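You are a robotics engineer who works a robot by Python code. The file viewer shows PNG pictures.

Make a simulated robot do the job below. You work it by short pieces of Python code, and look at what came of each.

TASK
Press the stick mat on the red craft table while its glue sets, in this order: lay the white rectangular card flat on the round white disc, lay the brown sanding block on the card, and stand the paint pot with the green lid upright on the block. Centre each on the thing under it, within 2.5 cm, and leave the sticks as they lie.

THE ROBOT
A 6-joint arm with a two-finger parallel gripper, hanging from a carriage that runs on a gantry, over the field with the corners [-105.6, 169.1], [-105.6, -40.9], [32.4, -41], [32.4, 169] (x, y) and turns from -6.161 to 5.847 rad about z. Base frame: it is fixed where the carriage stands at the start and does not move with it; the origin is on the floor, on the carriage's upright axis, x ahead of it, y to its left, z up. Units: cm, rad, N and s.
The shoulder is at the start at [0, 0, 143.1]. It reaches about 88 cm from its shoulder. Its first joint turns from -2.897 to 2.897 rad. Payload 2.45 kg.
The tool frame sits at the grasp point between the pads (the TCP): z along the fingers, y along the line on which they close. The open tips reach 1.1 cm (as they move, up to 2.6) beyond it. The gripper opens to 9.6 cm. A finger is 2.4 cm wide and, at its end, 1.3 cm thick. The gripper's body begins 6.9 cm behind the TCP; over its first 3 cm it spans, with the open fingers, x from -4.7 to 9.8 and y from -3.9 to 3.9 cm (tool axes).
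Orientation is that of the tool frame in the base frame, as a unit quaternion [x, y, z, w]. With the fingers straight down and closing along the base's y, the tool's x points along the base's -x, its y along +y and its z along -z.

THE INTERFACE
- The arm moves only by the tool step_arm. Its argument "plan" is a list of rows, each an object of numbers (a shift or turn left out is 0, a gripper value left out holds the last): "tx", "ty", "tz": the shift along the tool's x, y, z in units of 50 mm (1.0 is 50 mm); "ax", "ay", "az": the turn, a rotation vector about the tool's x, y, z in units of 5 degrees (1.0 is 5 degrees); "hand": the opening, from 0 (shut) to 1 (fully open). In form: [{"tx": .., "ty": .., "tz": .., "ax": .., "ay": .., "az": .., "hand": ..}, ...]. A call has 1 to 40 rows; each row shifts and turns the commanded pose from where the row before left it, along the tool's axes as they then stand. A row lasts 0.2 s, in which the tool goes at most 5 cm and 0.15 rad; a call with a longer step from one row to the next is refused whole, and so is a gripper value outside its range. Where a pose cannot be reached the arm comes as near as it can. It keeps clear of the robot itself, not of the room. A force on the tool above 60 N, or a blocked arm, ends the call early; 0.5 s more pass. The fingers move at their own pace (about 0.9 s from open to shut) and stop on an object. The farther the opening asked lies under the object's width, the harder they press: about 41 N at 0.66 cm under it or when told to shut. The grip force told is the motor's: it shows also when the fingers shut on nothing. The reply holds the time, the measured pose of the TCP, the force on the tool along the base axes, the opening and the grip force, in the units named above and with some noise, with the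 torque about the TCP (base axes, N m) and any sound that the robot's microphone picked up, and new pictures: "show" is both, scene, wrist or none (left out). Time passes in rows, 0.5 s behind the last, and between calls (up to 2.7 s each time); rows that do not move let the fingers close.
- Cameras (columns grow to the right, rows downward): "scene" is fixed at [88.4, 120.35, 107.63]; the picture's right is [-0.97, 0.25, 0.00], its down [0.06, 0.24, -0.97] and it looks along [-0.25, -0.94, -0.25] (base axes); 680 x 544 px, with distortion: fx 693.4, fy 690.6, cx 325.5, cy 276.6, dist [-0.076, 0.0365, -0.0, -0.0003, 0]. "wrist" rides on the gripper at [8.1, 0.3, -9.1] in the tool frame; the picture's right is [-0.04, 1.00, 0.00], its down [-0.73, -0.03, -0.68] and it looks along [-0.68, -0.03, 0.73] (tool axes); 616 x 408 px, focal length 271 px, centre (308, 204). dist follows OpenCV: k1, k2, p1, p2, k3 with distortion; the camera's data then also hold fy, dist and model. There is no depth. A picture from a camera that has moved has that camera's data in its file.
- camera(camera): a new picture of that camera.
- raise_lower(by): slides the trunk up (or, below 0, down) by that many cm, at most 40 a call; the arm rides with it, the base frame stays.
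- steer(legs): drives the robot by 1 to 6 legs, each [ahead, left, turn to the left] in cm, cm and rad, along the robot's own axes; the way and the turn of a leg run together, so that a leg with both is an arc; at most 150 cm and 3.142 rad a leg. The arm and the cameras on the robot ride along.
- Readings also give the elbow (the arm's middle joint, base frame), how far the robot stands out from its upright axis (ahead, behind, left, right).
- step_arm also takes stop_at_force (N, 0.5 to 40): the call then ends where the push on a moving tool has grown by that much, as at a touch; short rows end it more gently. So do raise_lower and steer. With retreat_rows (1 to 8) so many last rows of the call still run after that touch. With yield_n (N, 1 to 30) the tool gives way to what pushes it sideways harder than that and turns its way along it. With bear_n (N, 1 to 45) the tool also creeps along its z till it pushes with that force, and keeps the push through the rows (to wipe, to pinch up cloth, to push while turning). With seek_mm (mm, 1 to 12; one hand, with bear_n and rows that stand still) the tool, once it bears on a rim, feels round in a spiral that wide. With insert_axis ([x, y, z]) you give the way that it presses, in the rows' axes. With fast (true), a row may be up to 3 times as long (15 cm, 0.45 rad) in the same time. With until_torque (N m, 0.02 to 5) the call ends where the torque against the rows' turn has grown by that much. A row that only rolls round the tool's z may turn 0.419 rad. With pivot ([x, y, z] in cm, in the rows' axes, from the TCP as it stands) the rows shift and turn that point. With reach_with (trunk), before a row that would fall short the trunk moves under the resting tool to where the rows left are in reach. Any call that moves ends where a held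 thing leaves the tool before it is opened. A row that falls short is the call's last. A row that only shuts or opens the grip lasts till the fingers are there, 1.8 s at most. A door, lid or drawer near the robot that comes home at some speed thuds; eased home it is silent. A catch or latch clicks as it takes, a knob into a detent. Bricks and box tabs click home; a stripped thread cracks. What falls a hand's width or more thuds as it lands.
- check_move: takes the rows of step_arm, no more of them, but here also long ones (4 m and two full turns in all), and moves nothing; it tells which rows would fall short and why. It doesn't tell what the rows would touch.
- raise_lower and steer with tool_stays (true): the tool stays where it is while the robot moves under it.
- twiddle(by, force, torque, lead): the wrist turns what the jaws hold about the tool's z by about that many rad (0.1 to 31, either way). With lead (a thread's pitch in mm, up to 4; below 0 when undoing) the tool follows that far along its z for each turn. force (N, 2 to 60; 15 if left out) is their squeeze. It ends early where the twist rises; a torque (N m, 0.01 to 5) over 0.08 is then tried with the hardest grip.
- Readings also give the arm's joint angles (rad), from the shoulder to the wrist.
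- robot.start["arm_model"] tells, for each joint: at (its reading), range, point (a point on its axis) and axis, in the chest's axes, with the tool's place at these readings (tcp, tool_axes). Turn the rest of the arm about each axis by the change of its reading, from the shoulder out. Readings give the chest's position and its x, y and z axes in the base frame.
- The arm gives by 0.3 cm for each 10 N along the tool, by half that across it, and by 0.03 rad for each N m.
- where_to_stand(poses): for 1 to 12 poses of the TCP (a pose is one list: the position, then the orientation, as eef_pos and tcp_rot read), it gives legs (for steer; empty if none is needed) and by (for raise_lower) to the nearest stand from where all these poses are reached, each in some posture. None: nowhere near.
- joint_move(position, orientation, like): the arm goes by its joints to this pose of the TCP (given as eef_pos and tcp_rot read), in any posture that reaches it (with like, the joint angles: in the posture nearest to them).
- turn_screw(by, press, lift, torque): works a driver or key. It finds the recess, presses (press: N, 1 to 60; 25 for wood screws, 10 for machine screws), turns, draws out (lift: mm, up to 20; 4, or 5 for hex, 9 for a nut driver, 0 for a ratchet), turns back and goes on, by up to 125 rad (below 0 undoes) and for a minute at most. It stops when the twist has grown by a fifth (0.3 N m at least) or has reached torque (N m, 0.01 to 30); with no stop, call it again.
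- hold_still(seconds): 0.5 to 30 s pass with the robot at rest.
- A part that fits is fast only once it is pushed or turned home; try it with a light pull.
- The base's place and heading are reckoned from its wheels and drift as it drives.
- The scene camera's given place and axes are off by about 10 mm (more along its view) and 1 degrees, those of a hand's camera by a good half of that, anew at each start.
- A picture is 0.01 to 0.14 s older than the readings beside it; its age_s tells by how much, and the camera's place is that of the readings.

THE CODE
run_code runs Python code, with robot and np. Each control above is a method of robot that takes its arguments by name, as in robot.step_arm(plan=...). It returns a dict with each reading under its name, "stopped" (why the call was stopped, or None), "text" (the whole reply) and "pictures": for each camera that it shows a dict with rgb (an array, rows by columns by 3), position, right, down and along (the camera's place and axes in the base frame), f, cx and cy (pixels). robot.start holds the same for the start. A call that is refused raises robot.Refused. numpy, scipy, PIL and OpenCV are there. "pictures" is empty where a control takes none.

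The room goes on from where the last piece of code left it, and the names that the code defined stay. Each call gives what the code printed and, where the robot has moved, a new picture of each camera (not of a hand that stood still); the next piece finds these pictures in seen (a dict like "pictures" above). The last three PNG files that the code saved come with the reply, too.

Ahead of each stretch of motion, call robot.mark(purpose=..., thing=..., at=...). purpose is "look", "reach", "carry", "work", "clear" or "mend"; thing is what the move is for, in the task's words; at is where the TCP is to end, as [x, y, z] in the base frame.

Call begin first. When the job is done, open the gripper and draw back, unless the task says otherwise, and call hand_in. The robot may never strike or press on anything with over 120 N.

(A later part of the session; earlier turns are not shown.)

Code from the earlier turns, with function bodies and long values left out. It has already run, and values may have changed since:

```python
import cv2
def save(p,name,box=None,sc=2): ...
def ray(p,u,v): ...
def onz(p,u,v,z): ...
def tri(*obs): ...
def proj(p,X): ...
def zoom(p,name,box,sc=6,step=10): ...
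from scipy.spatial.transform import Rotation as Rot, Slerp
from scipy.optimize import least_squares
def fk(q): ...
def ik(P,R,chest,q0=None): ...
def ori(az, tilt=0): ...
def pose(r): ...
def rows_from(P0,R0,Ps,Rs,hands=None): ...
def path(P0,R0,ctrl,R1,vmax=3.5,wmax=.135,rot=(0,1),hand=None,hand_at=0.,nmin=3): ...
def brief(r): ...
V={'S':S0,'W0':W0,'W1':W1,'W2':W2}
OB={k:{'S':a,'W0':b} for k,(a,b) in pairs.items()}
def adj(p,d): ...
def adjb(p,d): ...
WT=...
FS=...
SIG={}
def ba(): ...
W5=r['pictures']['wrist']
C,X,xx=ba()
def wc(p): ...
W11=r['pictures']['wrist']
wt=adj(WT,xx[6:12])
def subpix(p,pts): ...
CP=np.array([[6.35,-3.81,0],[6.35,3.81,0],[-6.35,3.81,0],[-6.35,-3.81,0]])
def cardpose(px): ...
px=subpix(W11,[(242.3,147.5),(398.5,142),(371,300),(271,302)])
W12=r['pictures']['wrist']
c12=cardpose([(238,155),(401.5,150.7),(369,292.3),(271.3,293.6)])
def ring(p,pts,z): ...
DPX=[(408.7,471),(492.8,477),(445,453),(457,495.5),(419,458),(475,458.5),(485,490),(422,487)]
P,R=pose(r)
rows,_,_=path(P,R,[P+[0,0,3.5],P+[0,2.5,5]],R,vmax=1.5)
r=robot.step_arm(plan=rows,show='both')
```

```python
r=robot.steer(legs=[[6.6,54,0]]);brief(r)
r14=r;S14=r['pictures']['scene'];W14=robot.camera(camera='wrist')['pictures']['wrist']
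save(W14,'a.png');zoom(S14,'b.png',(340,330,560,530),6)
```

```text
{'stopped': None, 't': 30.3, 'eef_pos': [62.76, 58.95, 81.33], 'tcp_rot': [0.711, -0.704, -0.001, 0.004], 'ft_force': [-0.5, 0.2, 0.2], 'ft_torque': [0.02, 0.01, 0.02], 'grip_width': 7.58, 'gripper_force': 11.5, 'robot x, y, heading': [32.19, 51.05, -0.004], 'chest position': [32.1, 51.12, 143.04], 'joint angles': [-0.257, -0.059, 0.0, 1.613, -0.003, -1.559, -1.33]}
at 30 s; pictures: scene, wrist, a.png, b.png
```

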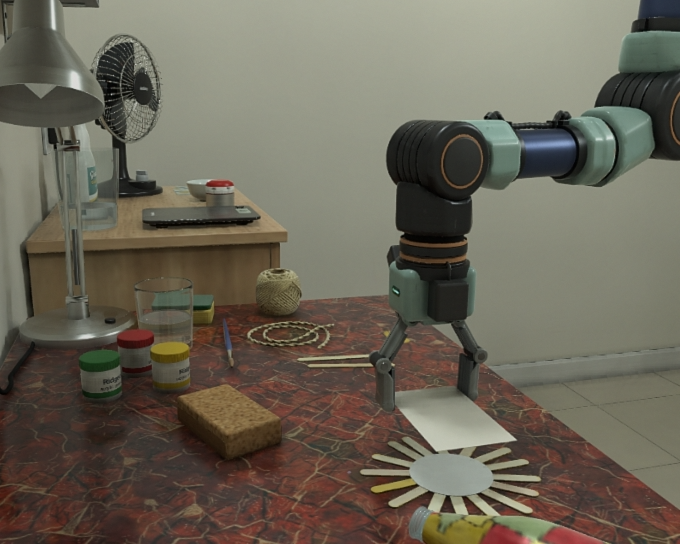

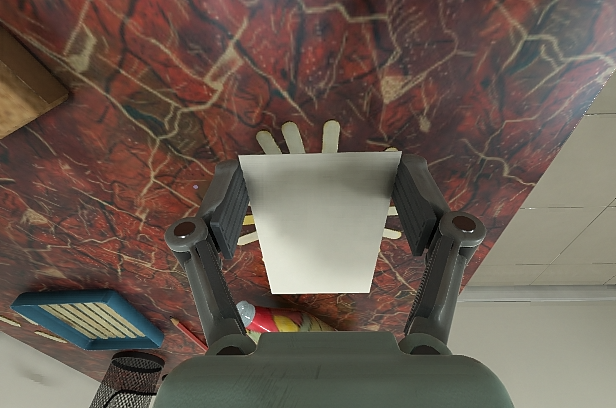

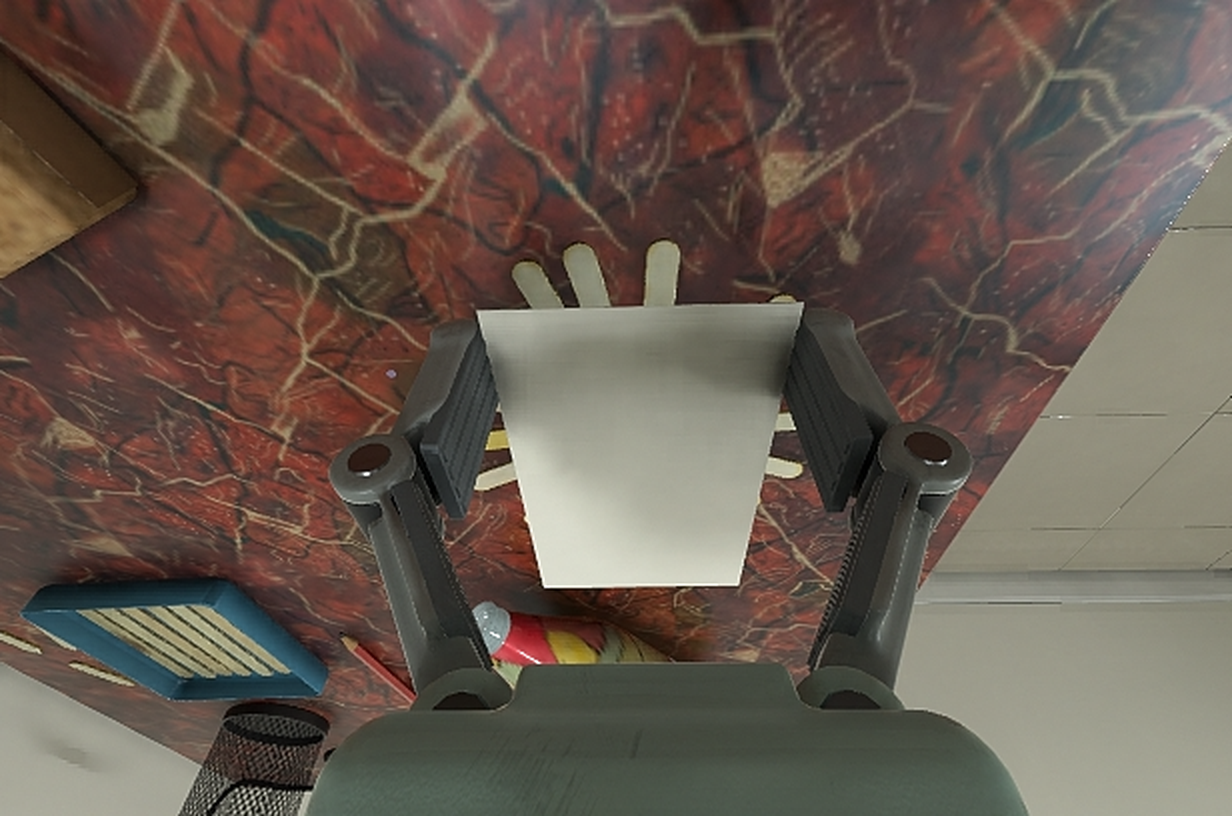

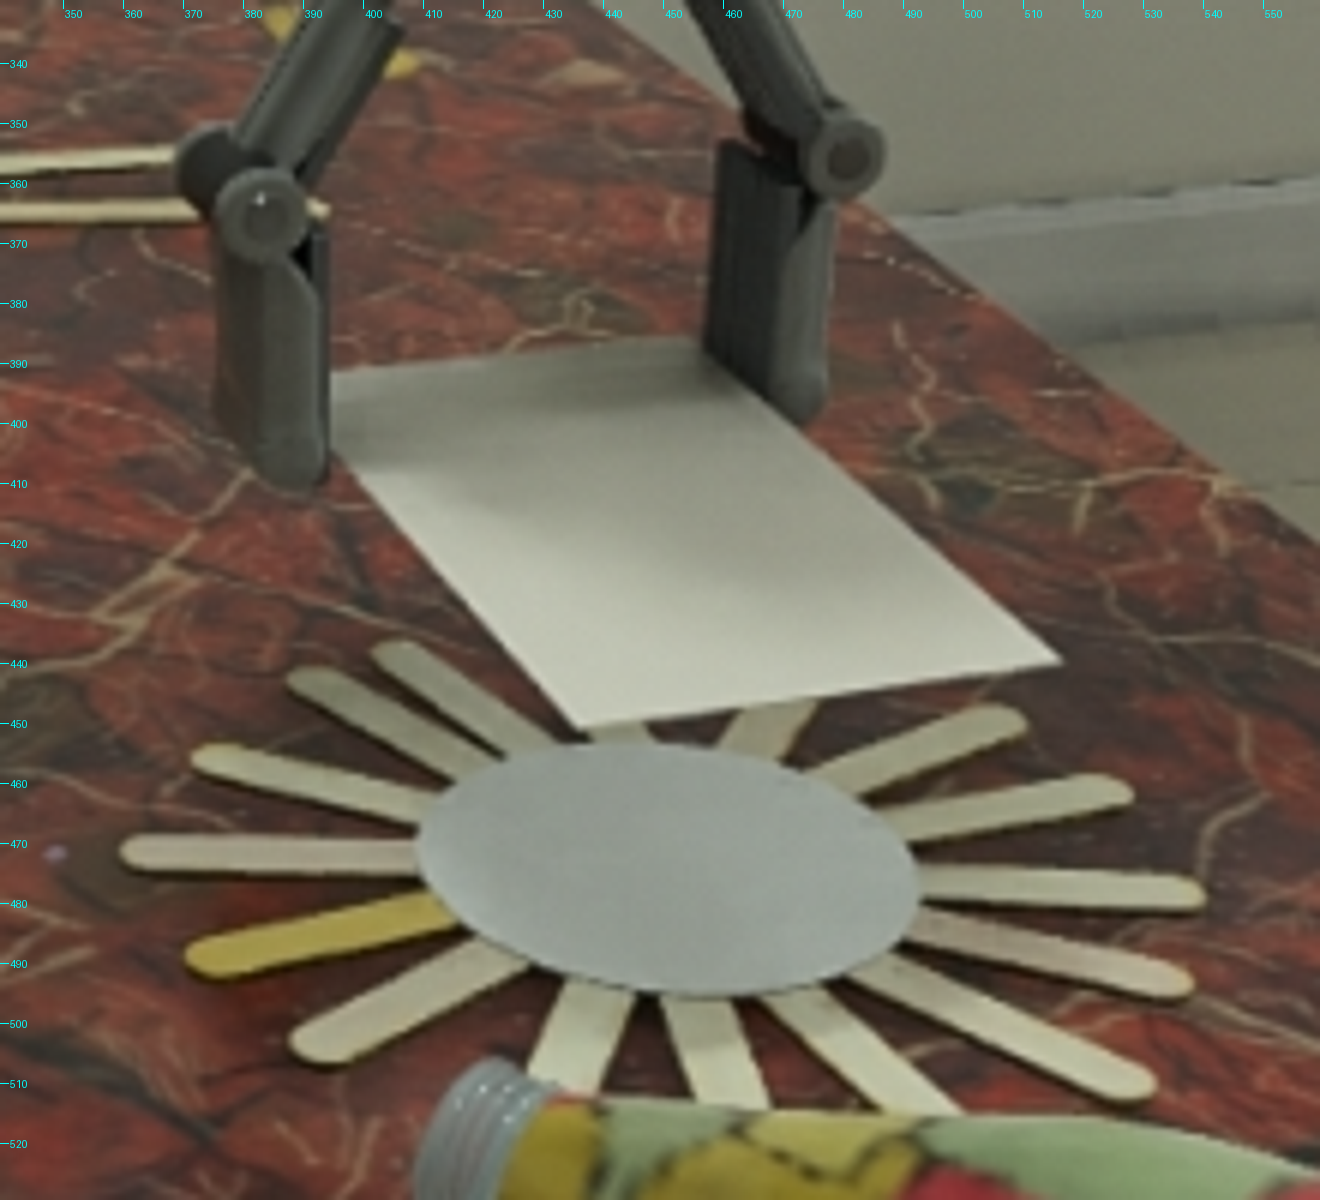

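```python
V['W14']=W14;SIG['W14']=.3
OB['k1']={'S':(428.3,433),'W14':(331.7,120)};OB['k2']={'S':(403.5,436.3),'W14':(287.8,121.3)};OB['k3']={'S':(389,440.8),'W14':(261,130.8)}
OB['dot']={'S':(348.5,471.7),'W14':(195.3,186.5)};OB['m1']['W14']=(401,236);OB['k4']={'S':(389.5,505.5),'W14':(238,244)}
OB['blk']={'S':(280.5,443),'W14':(70,95)}
Rc=Rot.from_rotvec(c12[3:]);Qc=Rc.apply(CP)+c12[:3]-[0,0,.1]
FS+= [(r14,Qc[2],(516.7,439.5)),(r14,Qc[3],(436,450.8))]
C,X,xx=ba()
for n in ['k1','k2','k3','k4','dot','m1','blk','grn','yel','red']:print(n,X[n].round(2))
print('disc',ring(C['S'],DPX,X['k1'][2]+.05))
P,R=pose(r14)
print([proj(C['S'],P+R@q).round(1) for q in Qc[2:]])
print([onz(wc(W14),*OB[n]['W14'],75.2).round(2) for n in ['k1','k2','k3','k4','m1']])
```

```text
rms 2.3638035623417033 [-7.8000e-01 -2.3200e-01  2.7120e+00  1.2000e-02  1.0000e-03 -1.1000e-02
 -4.1800e-01 -1.0400e-01 -4.7100e-01 -3.0000e-03 -1.1000e-02 -8.0000e-03
  7.4911e+01] [[ 1.400e-02  1.000e-03 -1.100e-02 -1.000e-03  0.000e+00  1.000e-03]
 [-1.700e-02  5.000e-02 -1.800e-02  1.000e-03 -0.000e+00  1.000e-03]
 [-3.000e-02 -1.000e-03 -1.500e-02 -0.000e+00  1.000e-03  0.000e+00]
 [-6.700e-02 -1.250e-01  6.400e-02  0.000e+00  0.000e+00  1.000e-03]
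 [ 1.269e+00  4.044e+00  1.060e-01  0.000e+00 -1.000e-03 -1.000e-02]]
k1 [63.44 61.01 76.92]
k2 [65.81 61.02 76.87]
k3 [67.38 61.54 76.84]
k4 [70.94 71.69 76.61]
dot [72.55 65.63 76.52]
m1 [58.64 72.9  75.  ]
blk [77.11 59.29 76.59]
grn [94.56 39.26 79.56]
yel [86.55 38.37 79.65]
red [90.57 32.33 79.56]
disc [64.32 68.72  3.6 ]
[array([517.5, 439.8]), array([434.9, 450.7])]
[array([62.  , 57.72, 75.2 ]), array([64.64, 57.73, 75.2 ]), array([66.36, 58.31, 75.2 ]), array([70.08, 69.3 , 75.2 ]), array([55.73, 68.49, 75.2 ])]
at 30 s; pictures: none, as the robot has not moved
```

```python
del OB['m1']['W14'];OB['m3']['W14']=(401.5,235.5)
C,X,xx=ba()
for n in ['k1','k2','k3','k4','dot','m3','blk','grn','yel','red']:print(n,X[n].round(2),{c:(proj(C[c],X[n])-q).round(1).tolist() for c,q in OB[n].items()})
print('disc',ring(C['S'],DPX,X['k1'][2]+.05))
print([proj(C['S'],P+R@q).round(1) for q in Qc[2:]])
print([onz(wc(W14),*OB[n]['W14'],75.2).round(2) for n in ['k1','k2','k3','k4','m3']])
```

```text
rms 0.4274650560928692 [-7.980e-01 -4.690e-01  2.415e+00  1.100e-02  1.000e-03 -6.000e-03
 -4.990e-01 -1.610e-01 -5.060e-01 -7.000e-03 -7.000e-03 -5.000e-03
  7.494e+01] [[ 0.    -0.011 -0.007 -0.001  0.001  0.001]
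 [-0.017  0.038  0.01   0.    -0.001  0.   ]
 [ 0.039  0.02   0.03   0.    -0.    -0.   ]
 [-0.01  -0.034  0.061  0.     0.     0.   ]
 [-0.111  0.11   0.006  0.     0.001 -0.001]]
k1 [61.87 57.85 75.21] {'S': [-0.4, 0.1], 'W14': [0.2, 0.1]}
k2 [64.53 57.86 75.18] {'S': [0.0, -0.0], 'W14': [-0.0, -0.0]}
k3 [66.25 58.44 75.18] {'S': [0.4, 0.0], 'W14': [-0.2, -0.0]}
k4 [70.1  69.49 75.16] {'S': [1.0, 0.0], 'W14': [-1.1, -0.1]}
dot [71.85 62.91 74.97] {'S': [-0.2, -0.0], 'W14': [0.2, 0.0]}
m3 [55.47 68.8  75.12] {'S': [-0.1, 0.2], 'W0': [-0.2, 0.1], 'W14': [0.2, 0.1]}
blk [76.85 55.96 75.05] {'S': [-0.3, -0.2], 'W14': [0.1, -0.0]}
grn [94.7  39.33 79.82] {'S': [-0.0, -0.0], 'W1': [0.0, -0.0]}
yel [86.68 38.44 79.87] {'S': [0.2, 0.2], 'W0': [0.1, -0.1], 'W1': [-0.2, 0.6]}
red [90.7  32.38 79.79] {'S': [0.1, 0.2], 'W1': [-0.1, 0.4]}
disc [63.02 65.97  3.82]
[array([517.6, 439.6]), array([435.4, 450.9])]
[array([61.99, 57.73, 75.2 ]), array([64.64, 57.74, 75.2 ]), array([66.35, 58.31, 75.2 ]), array([70.08, 69.34, 75.2 ]), array([55.63, 68.54, 75.2 ])]
at 30 s; pictures: none, as the robot has not moved
```

```python
robot.mark(purpose='carry',thing='white rectangular card',at=[63.1,61.27,77.4])
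P,R=pose(r14);P=(P+W14['position']-R@WT['position'])/2;print(P)
rows,_,_=path(P,R,[[63.1,61.27,79.8],[63.1,61.27,77.42]],ori(270.7,3.5),vmax=.9)
r=robot.step_arm(plan=rows,stop_at_force=3,show='both');brief(r)
r15=r;W15=r['pictures']['wrist'];S15=r['pictures']['scene']
zoom(S15,'b.png',(340,370,560,530),6)
```

```text
[62.78272161 58.91193628 81.26192621]
{'stopped': None, 't': 32.9, 'eef_pos': [63.05, 61.23, 77.36], 'tcp_rot': [0.712, -0.702, 0.022, 0.021], 'ft_force': [0.2, 0.4, 0.1], 'ft_torque': [0.03, 0.0, 0.03], 'grip_width': 7.58, 'gripper_force': 11.4, 'robot x, y, heading': [32.19, 51.09, -0.004], 'chest position': [32.12, 51.17, 143.04], 'joint angles': [-0.36, -0.002, 0.0, 1.421, -0.059, -1.436, -1.222]}
["joints allow a turn about the tool's z of: [4.189, -1.745]"]
at 33 s; pictures: scene, wrist, b.png
```

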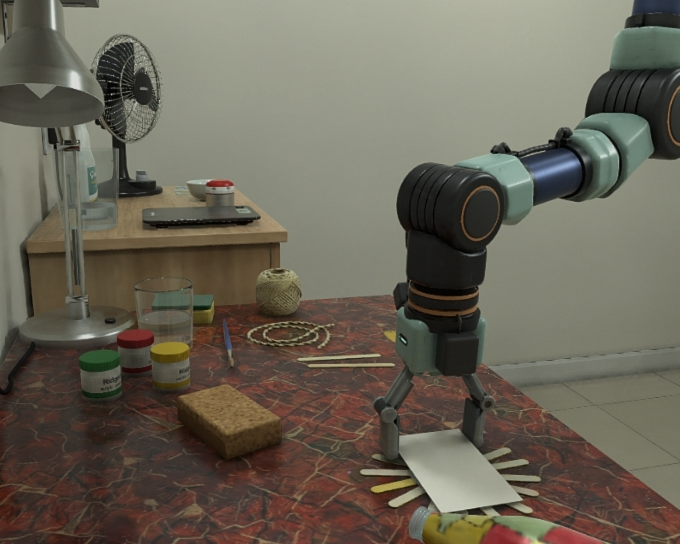

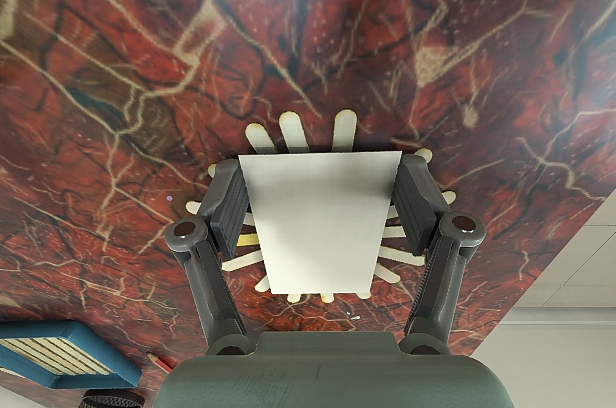

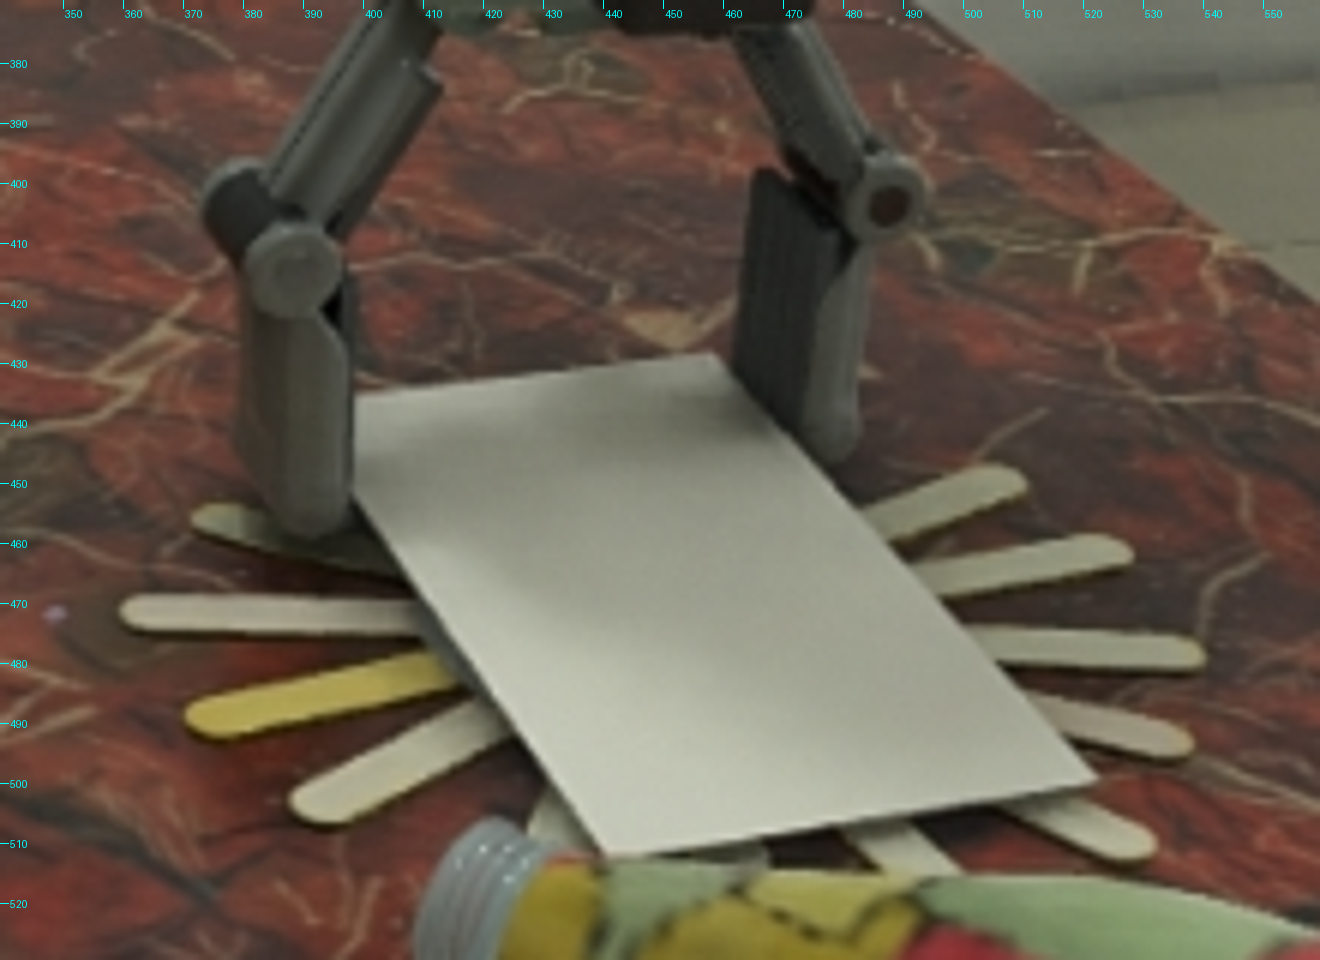

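```python
BS={'top':[(225.5,383),(176.5,395.5),(228,435),(281,418)]}
print([onz(C['S'],*q,77.8).round(2) for q in BS['top']],[onz(C['S'],*q,75).round(2) for q in [(177.5,419),(228,460),(281,443)]])
B=np.mean([onz(C['S'],*q,77.8) for q in BS['top']],0);print(B)
robot.mark(purpose='clear',thing='white rectangular card',at=[63.1,61.2,80])
r=robot.step_arm(plan=[{'hand':.9}]);brief(r)
robot.mark(purpose='reach',thing='brown sanding block',at=[B[0],B[1],77.95])
P,R=pose(r)
rows,_,_=path(P,R,[P+[0,0,7],[B[0],B[1],84.5]],ori(292.5),vmax=3.2,rot=(.15,1))
print(robot.check_move(plan=rows)['text'])
r=robot.step_arm(plan=rows,show='both');brief(r)
r16=r;W16=r['pictures']['wrist'];S16=r['pictures']['scene']
save(W16,'a.png');zoom(S16,'b.png',(340,400,560,530),6)
```

```text
[array([81.01, 45.86, 77.8 ]), array([86.47, 48.12, 77.8 ]), array([82.28, 58.53, 77.8 ]), array([76.77, 56.09, 77.8 ])] [array([86.49, 47.95, 75.  ]), array([82.32, 58.14, 75.  ]), array([76.77, 55.93, 75.  ])]
[81.63219245 52.14894373 77.8       ]
{'stopped': None, 't': 33.4, 'eef_pos': [63.06, 61.23, 77.36], 'tcp_rot': [0.712, -0.702, 0.022, 0.021], 'ft_force': [-0.4, 0.8, -0.7], 'ft_torque': [-0.02, -0.02, -0.01], 'grip_width': 8.61, 'gripper_force': 0.0, 'robot x, y, heading': [32.19, 51.09, -0.004], 'chest position': [32.11, 51.17, 143.04], 'joint angles': [-0.36, -0.002, 0.0, 1.421, -0.059, -1.436, -1.222]}
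['mean force: [-0.19, -0.27, 0.36]', "joints allow a turn about the tool's z of: [4.189, -1.745]"]
every row is in reach
{'stopped': None, 't': 35.9, 'eef_pos': [81.52, 52.28, 84.54], 'tcp_rot': [0.829, -0.559, 0.0, 0.001], 'ft_force': [-0.9, -0.9, 0.4], 'ft_torque': [0.01, 0.0, 0.01], 'grip_width': 8.61, 'gripper_force': 0.0, 'robot x, y, heading': [32.19, 51.09, -0.004], 'chest position': [32.1, 51.17, 143.04], 'joint angles': [-0.03, 0.487, 0.0, 0.977, -0.002, -1.466, -1.932]}
["joints allow a turn about the tool's z of: [4.887, -1.047]"]
at 36 s; pictures: scene, wrist, a.png, b.png
```

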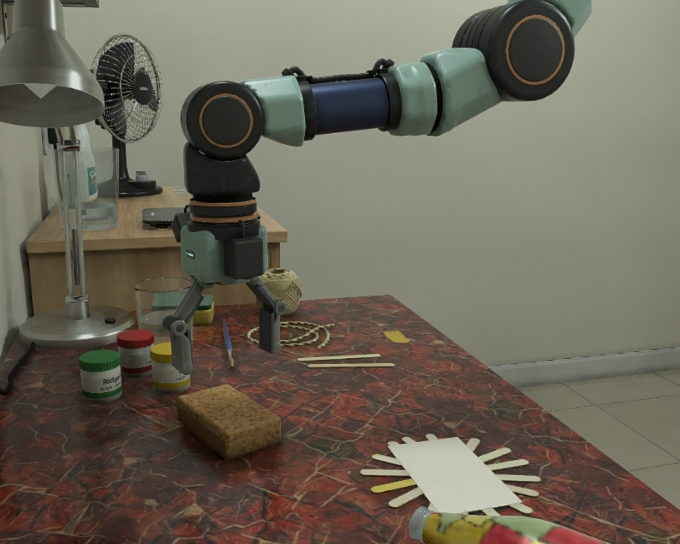

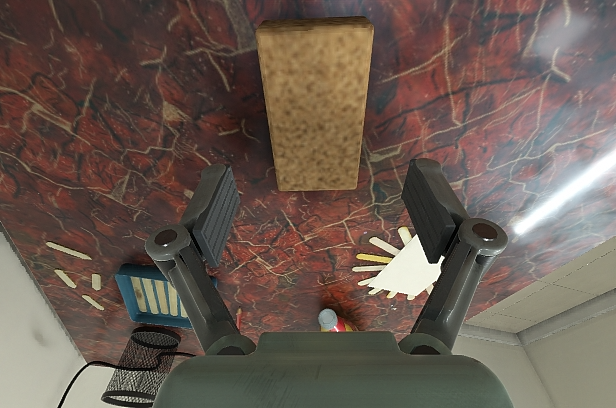

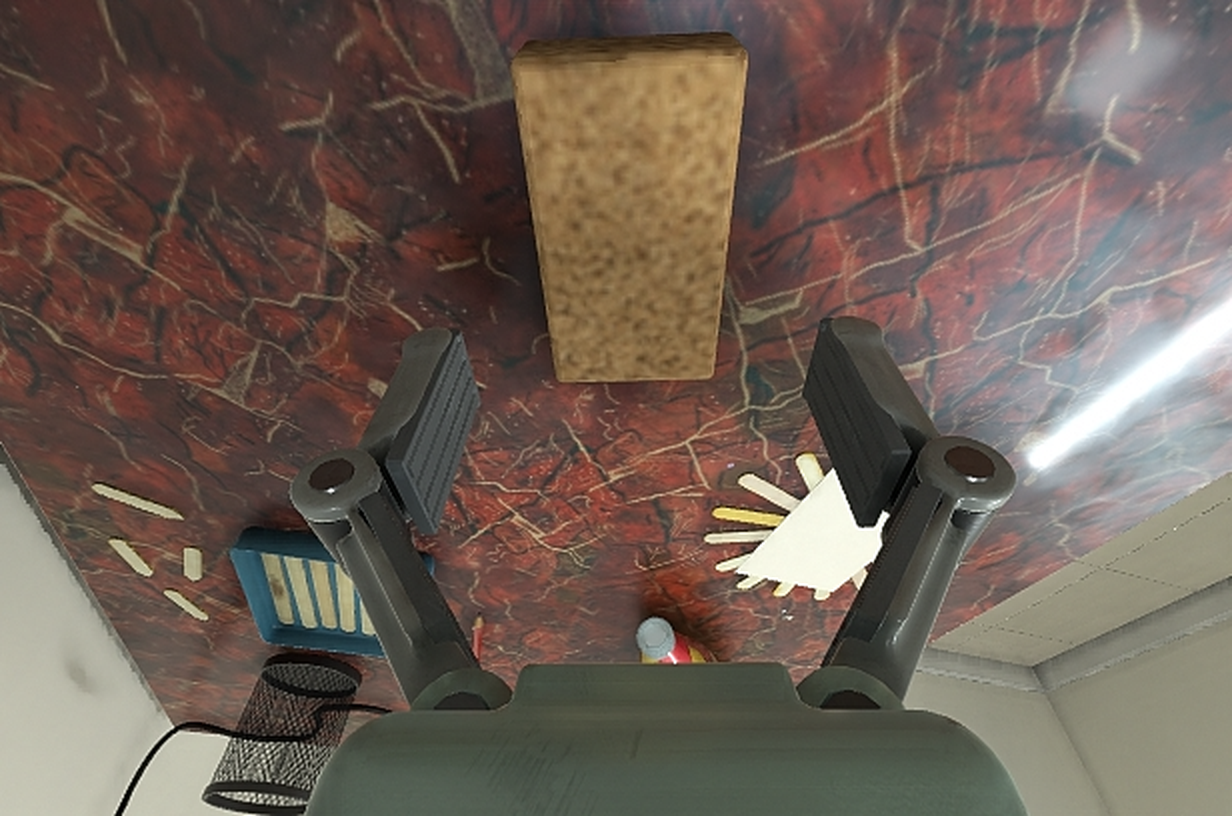

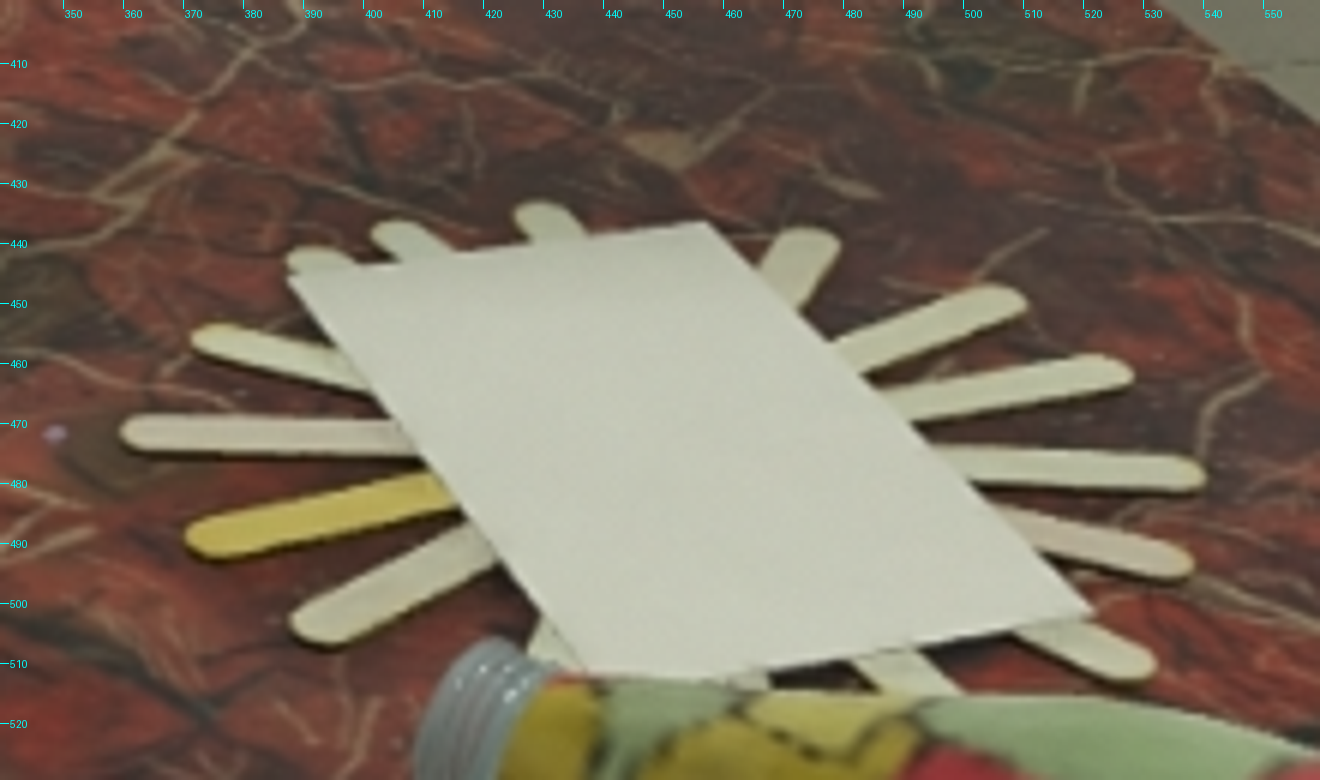

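```python
cc=[onz(C['S'],*q,75.3) for q in [(387,445.3),(457,436.2),(522.3,502)]];print(np.round(cc,2),(cc[0]+cc[2])/2)
w=wc(W16)
WB=[(374.5,24.5),(255,31.5),(277.5,191.5),(357.5,189)]
for a,b in zip(BS['top'],WB):print(tri((C['S'],*a),(w,*b)))
Q=np.array([onz(w,*q,77.8) for q in WB]);print(Q.round(2),Q.mean(0));d=Q[0]+Q[1]-Q[2]-Q[3];print(np.degrees(np.arctan2(d[1],d[0]))%360)
print(W16['position']-pose(r16)[1]@WT['position'])
```

```text
[[66.88 59.49 75.3 ]
 [59.36 59.42 75.3 ]
 [59.22 72.08 75.3 ]] [63.05199144 65.78671975 75.3       ]
(array([81.05, 45.86, 77.79]), [0.04, 0.04])
(array([86.55, 48.17, 77.83]), [0.08, 0.08])
(array([82.48, 58.29, 77.64]), [0.23, 0.23])
(array([76.83, 55.89, 77.66]), [0.11, 0.11])
[[81.09 45.86 77.8 ]
 [86.64 48.18 77.8 ]
 [82.74 58.12 77.8 ]
 [77.02 55.77 77.8 ]] [81.87084438 51.98059908 77.8       ]
291.8942978618818
[81.65885983 52.30204795 84.4403956 ]
at 36 s; pictures: none, as the robot has not moved
```

```python
robot.mark(purpose='reach',thing='brown sanding block',at=[81.6,52.3,78.0])
r=robot.raise_lower(by=-6.5);brief(r)
r=robot.step_arm(plan=[{'hand':.585}],show='both');brief(r)
r17=r;W17=r['pictures']['wrist']
```

```text
{'stopped': None, 't': 37.2, 'eef_pos': [81.97, 52.41, 78.34], 'tcp_rot': [0.832, -0.555, 0.005, -0.004], 'ft_force': [1.5, 0.1, 6.4], 'ft_torque': [0.12, -0.14, -0.03], 'grip_width': 8.78, 'gripper_force': 3.1, 'robot x, y, heading': [32.19, 51.09, -0.004], 'chest position': [32.0, 51.15, 136.55], 'joint angles': [-0.026, 0.483, 0.0, 0.991, 0.002, -1.463, -1.943]}
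{'stopped': None, 't': 38.5, 'eef_pos': [81.68, 52.2, 78.29], 'tcp_rot': [0.831, -0.556, 0.002, -0.003], 'ft_force': [-0.5, -0.2, 6.3], 'ft_torque': [-0.08, 0.03, -0.01], 'grip_width': 5.8, 'gripper_force': 4.0, 'robot x, y, heading': [32.19, 51.09, -0.004], 'chest position': [31.95, 51.14, 136.56], 'joint angles': [-0.028, 0.485, 0.0, 0.986, 0.002, -1.466, -1.941]}
['mean force: [0.49, 0.34, 5.66]', "joints allow a turn about the tool's z of: [4.887, -1.047]"]
at 39 s; pictures: scene, wrist
```

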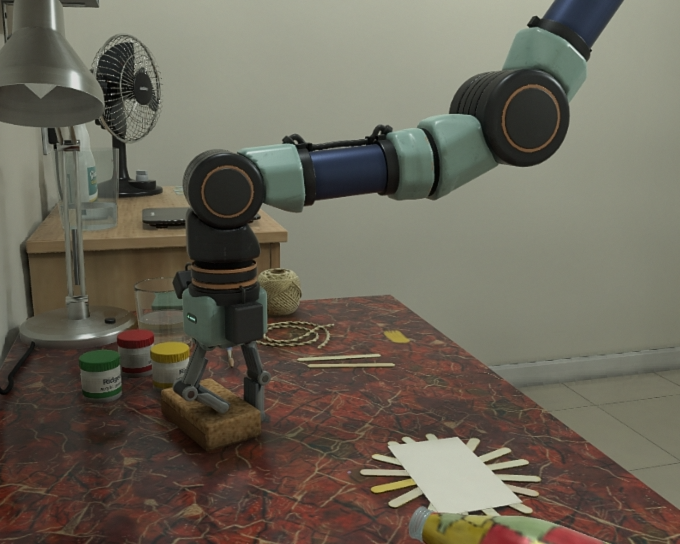

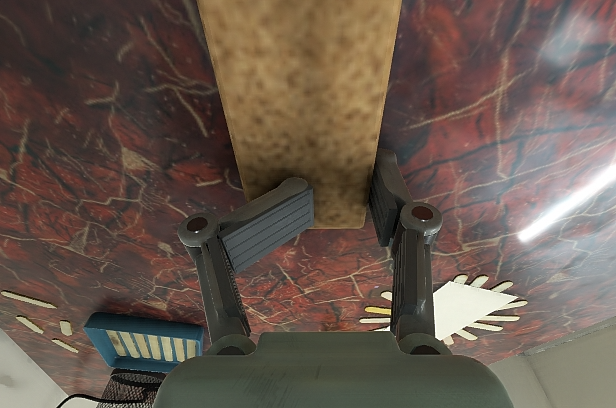

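```python
S17=r['pictures']['scene']
zoom(S17,'a.png',(60,300,300,470),6)
w=wc(W17)
print([onz(w,*q,77.8).round(2) for q in [(196,0),(402,0),(364,228.5),(246,203)]])
print([onz(C['S'],*q,77.8).round(2) for q in [(161,391),(207,428),(260,412)]])
print(r['text'])
```

```text
[array([87.87, 46.57, 77.8 ]), array([82.26, 44.5 , 77.8 ]), array([78.58, 53.67, 77.8 ]), array([84.91, 54.08, 77.8 ])]
[array([88.03, 46.52, 77.8 ]), array([84.04, 56.61, 77.8 ]), array([78.55, 54.23, 77.8 ])]
t: 38.5
eef_pos: [81.68, 52.2, 78.29]
tcp_rot: [0.831, -0.556, 0.002, -0.003]
ft_force: [-0.5, -0.2, 6.3]
mean force: [0.49, 0.34, 5.66]
ft_torque: [-0.08, 0.03, -0.01]
grip_width: 5.8
gripper_force: 4.0
joint angles: [-0.028, 0.485, 0.0, 0.986, 0.002, -1.466, -1.941]
elbow: [51.78, 51.84, 107.03]
joints allow a turn about the tool's z of: [4.887, -1.047]
trunk travel left (down, up): [-32.0, 28.2]
robot x, y, heading: [32.19, 51.09, -0.004]
stands out: [55.0, 9.4, 13.2, 9.4]
chest position: [31.95, 51.14, 136.56]
chest axes: [[1.0, -0.0054, 0.0003], [0.0054, 1.0, 0.0], [-0.0003, 0.0, 1.0]]
at 39 s; pictures: a.png
```

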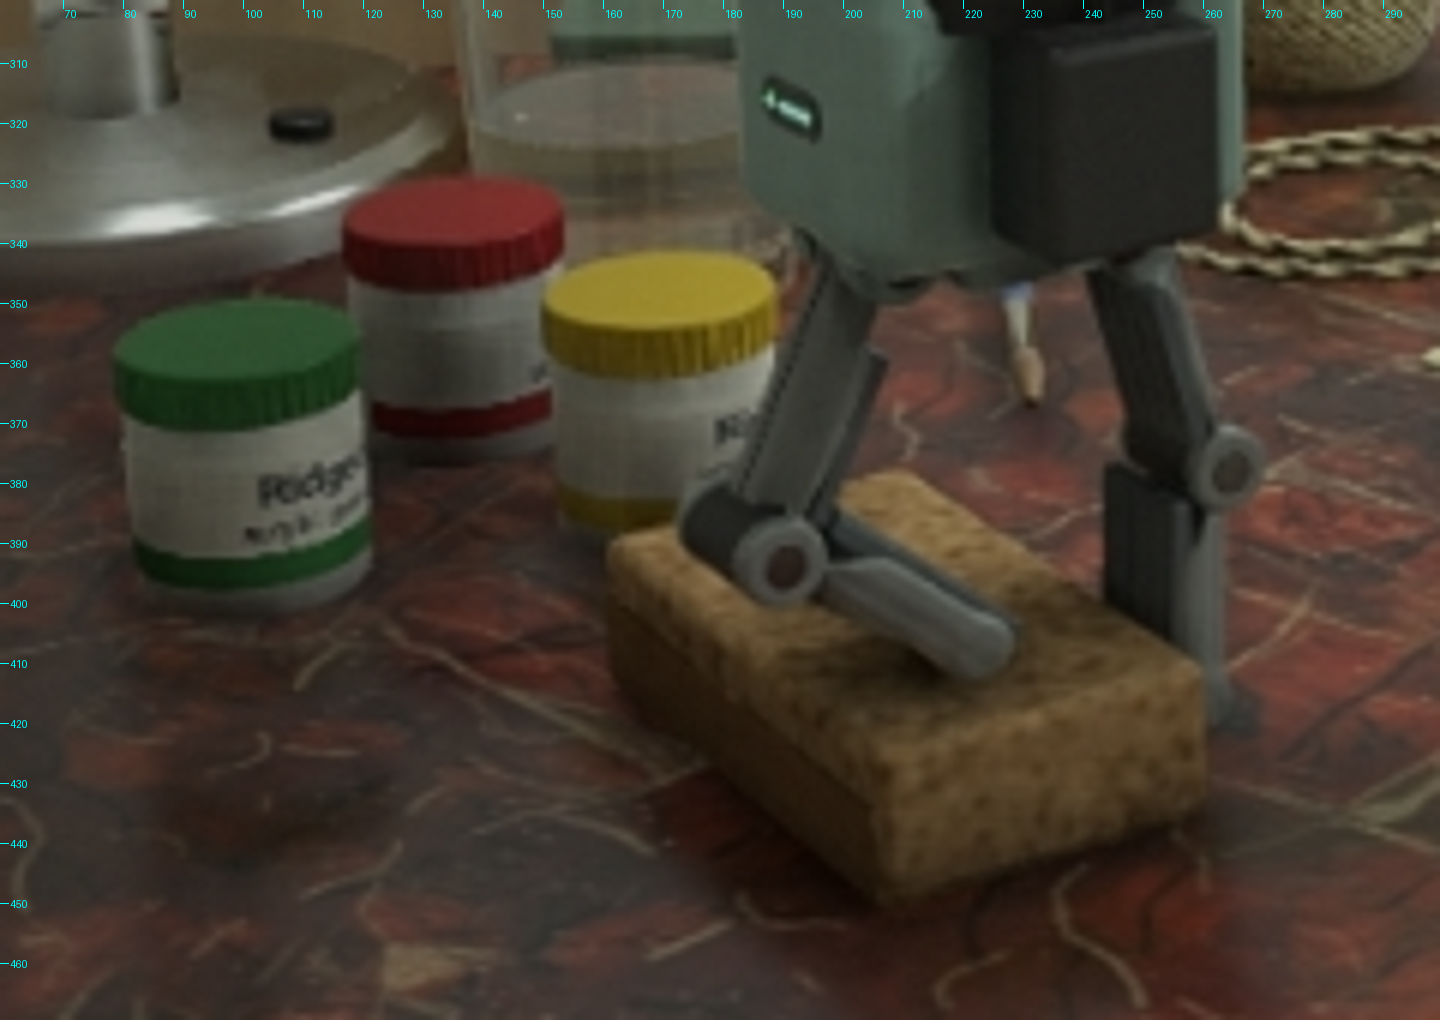

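```python
robot.mark(purpose='mend',thing='brown sanding block',at=[83.3,50.3,78.0])
P,R=pose(r);P=np.array([81.6,52.3,78.0])
rows,_,_=path(P,R,[P+[0,0,4],[82.6,51,83]],ori(292),vmax=1.0,hand=.95,hand_at=.65)
r=robot.step_arm(plan=rows,show='both');brief(r)
r18=r;W18=r['pictures']['wrist'];S18=r['pictures']['scene']
save(W18,'a.png')
```

```text
{'stopped': 'stopped in row 3: the held thing left the tool; the commanded pose is now the measured one', 't': 39.7, 'eef_pos': [81.78, 52.18, 80.02], 'tcp_rot': [0.83, -0.558, 0.0, -0.001], 'ft_force': [-0.2, 0.3, 2.6], 'ft_torque': [0.03, -0.03, -0.01], 'grip_width': 5.62, 'gripper_force': 0.4, 'robot x, y, heading': [32.19, 51.09, -0.004], 'chest position': [31.97, 51.18, 136.66], 'joint angles': [-0.026, 0.475, 0.0, 1.059, 0.0, -1.532, -1.937]}
["joints allow a turn about the tool's z of: [4.887, -1.047]", 'stopped in row 3: the held thing left the tool; the commanded pose is now the measured one']
at 40 s; pictures: scene, wrist, a.png
```

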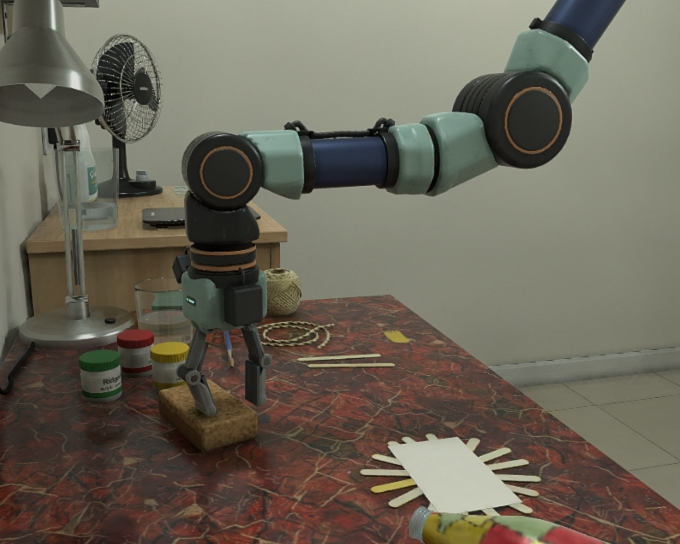

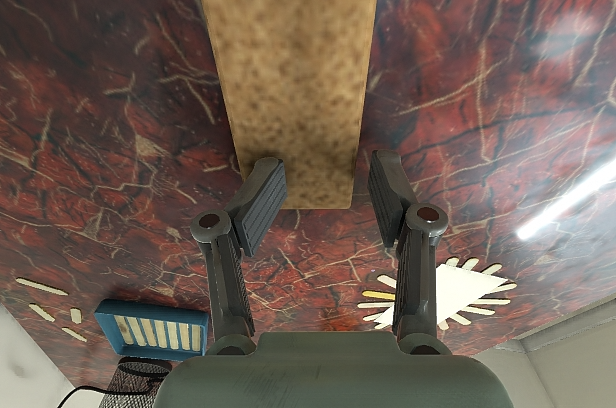

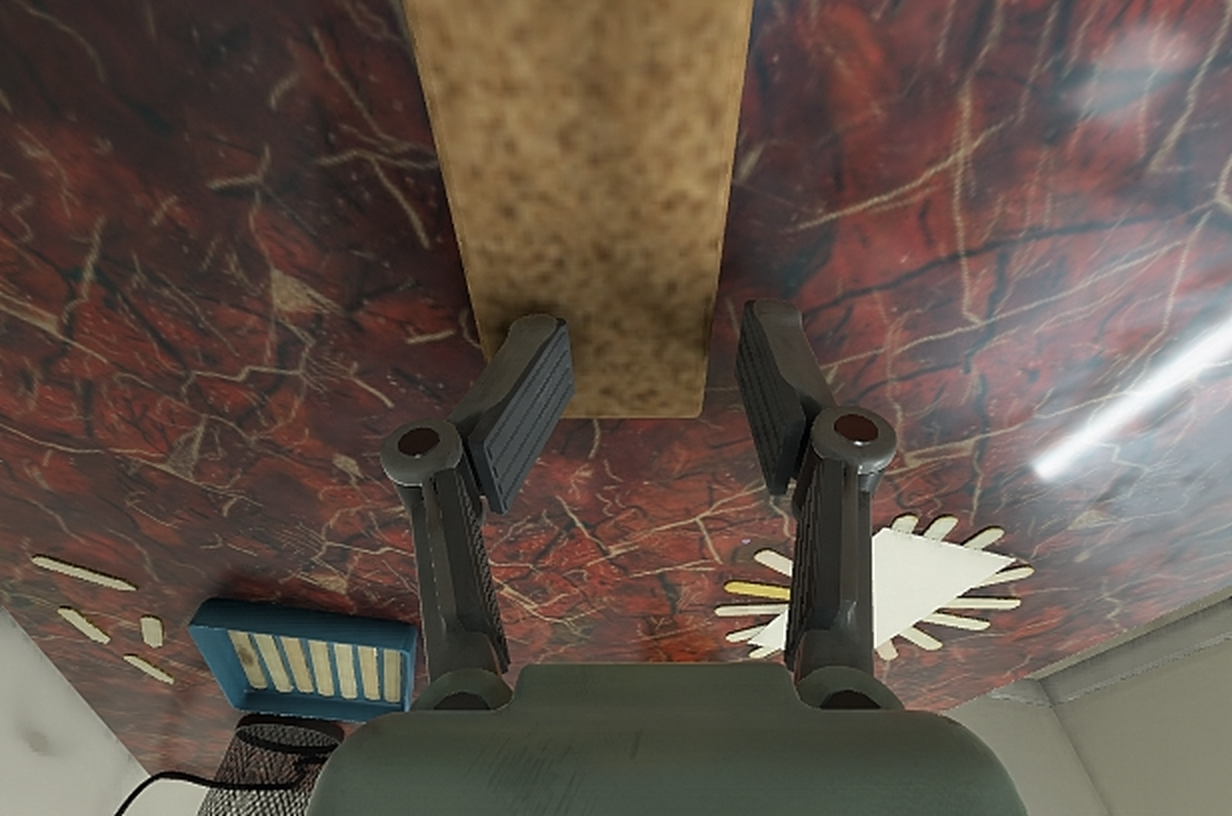

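```python
P,R=pose(r)
rows,_,_=path(P,R,[P+[0,0,1.8],[83.5,50.4,81.8]],ori(291.7),vmax=1.2,hand=.95,hand_at=.25)
r=robot.step_arm(plan=rows,show='both');brief(r)
r18=r;W18=r['pictures']['wrist'];S18=r['pictures']['scene']
save(W18,'a.png');zoom(S18,'b.png',(60,300,300,470),6)
```

```text
{'stopped': None, 't': 40.9, 'eef_pos': [83.37, 50.41, 81.76], 'tcp_rot': [0.828, -0.561, 0.0, -0.001], 'ft_force': [0.1, 0.5, 0.6], 'ft_torque': [0.0, 0.02, -0.01], 'grip_width': 9.07, 'gripper_force': 0.0, 'robot x, y, heading': [32.19, 51.09, -0.004], 'chest position': [31.97, 51.18, 136.66], 'joint angles': [0.01, 0.529, 0.0, 1.028, 0.002, -1.553, -1.965]}
["joints allow a turn about the tool's z of: [4.887, -1.047]"]
at 41 s; pictures: scene, wrist, a.png, b.png
```

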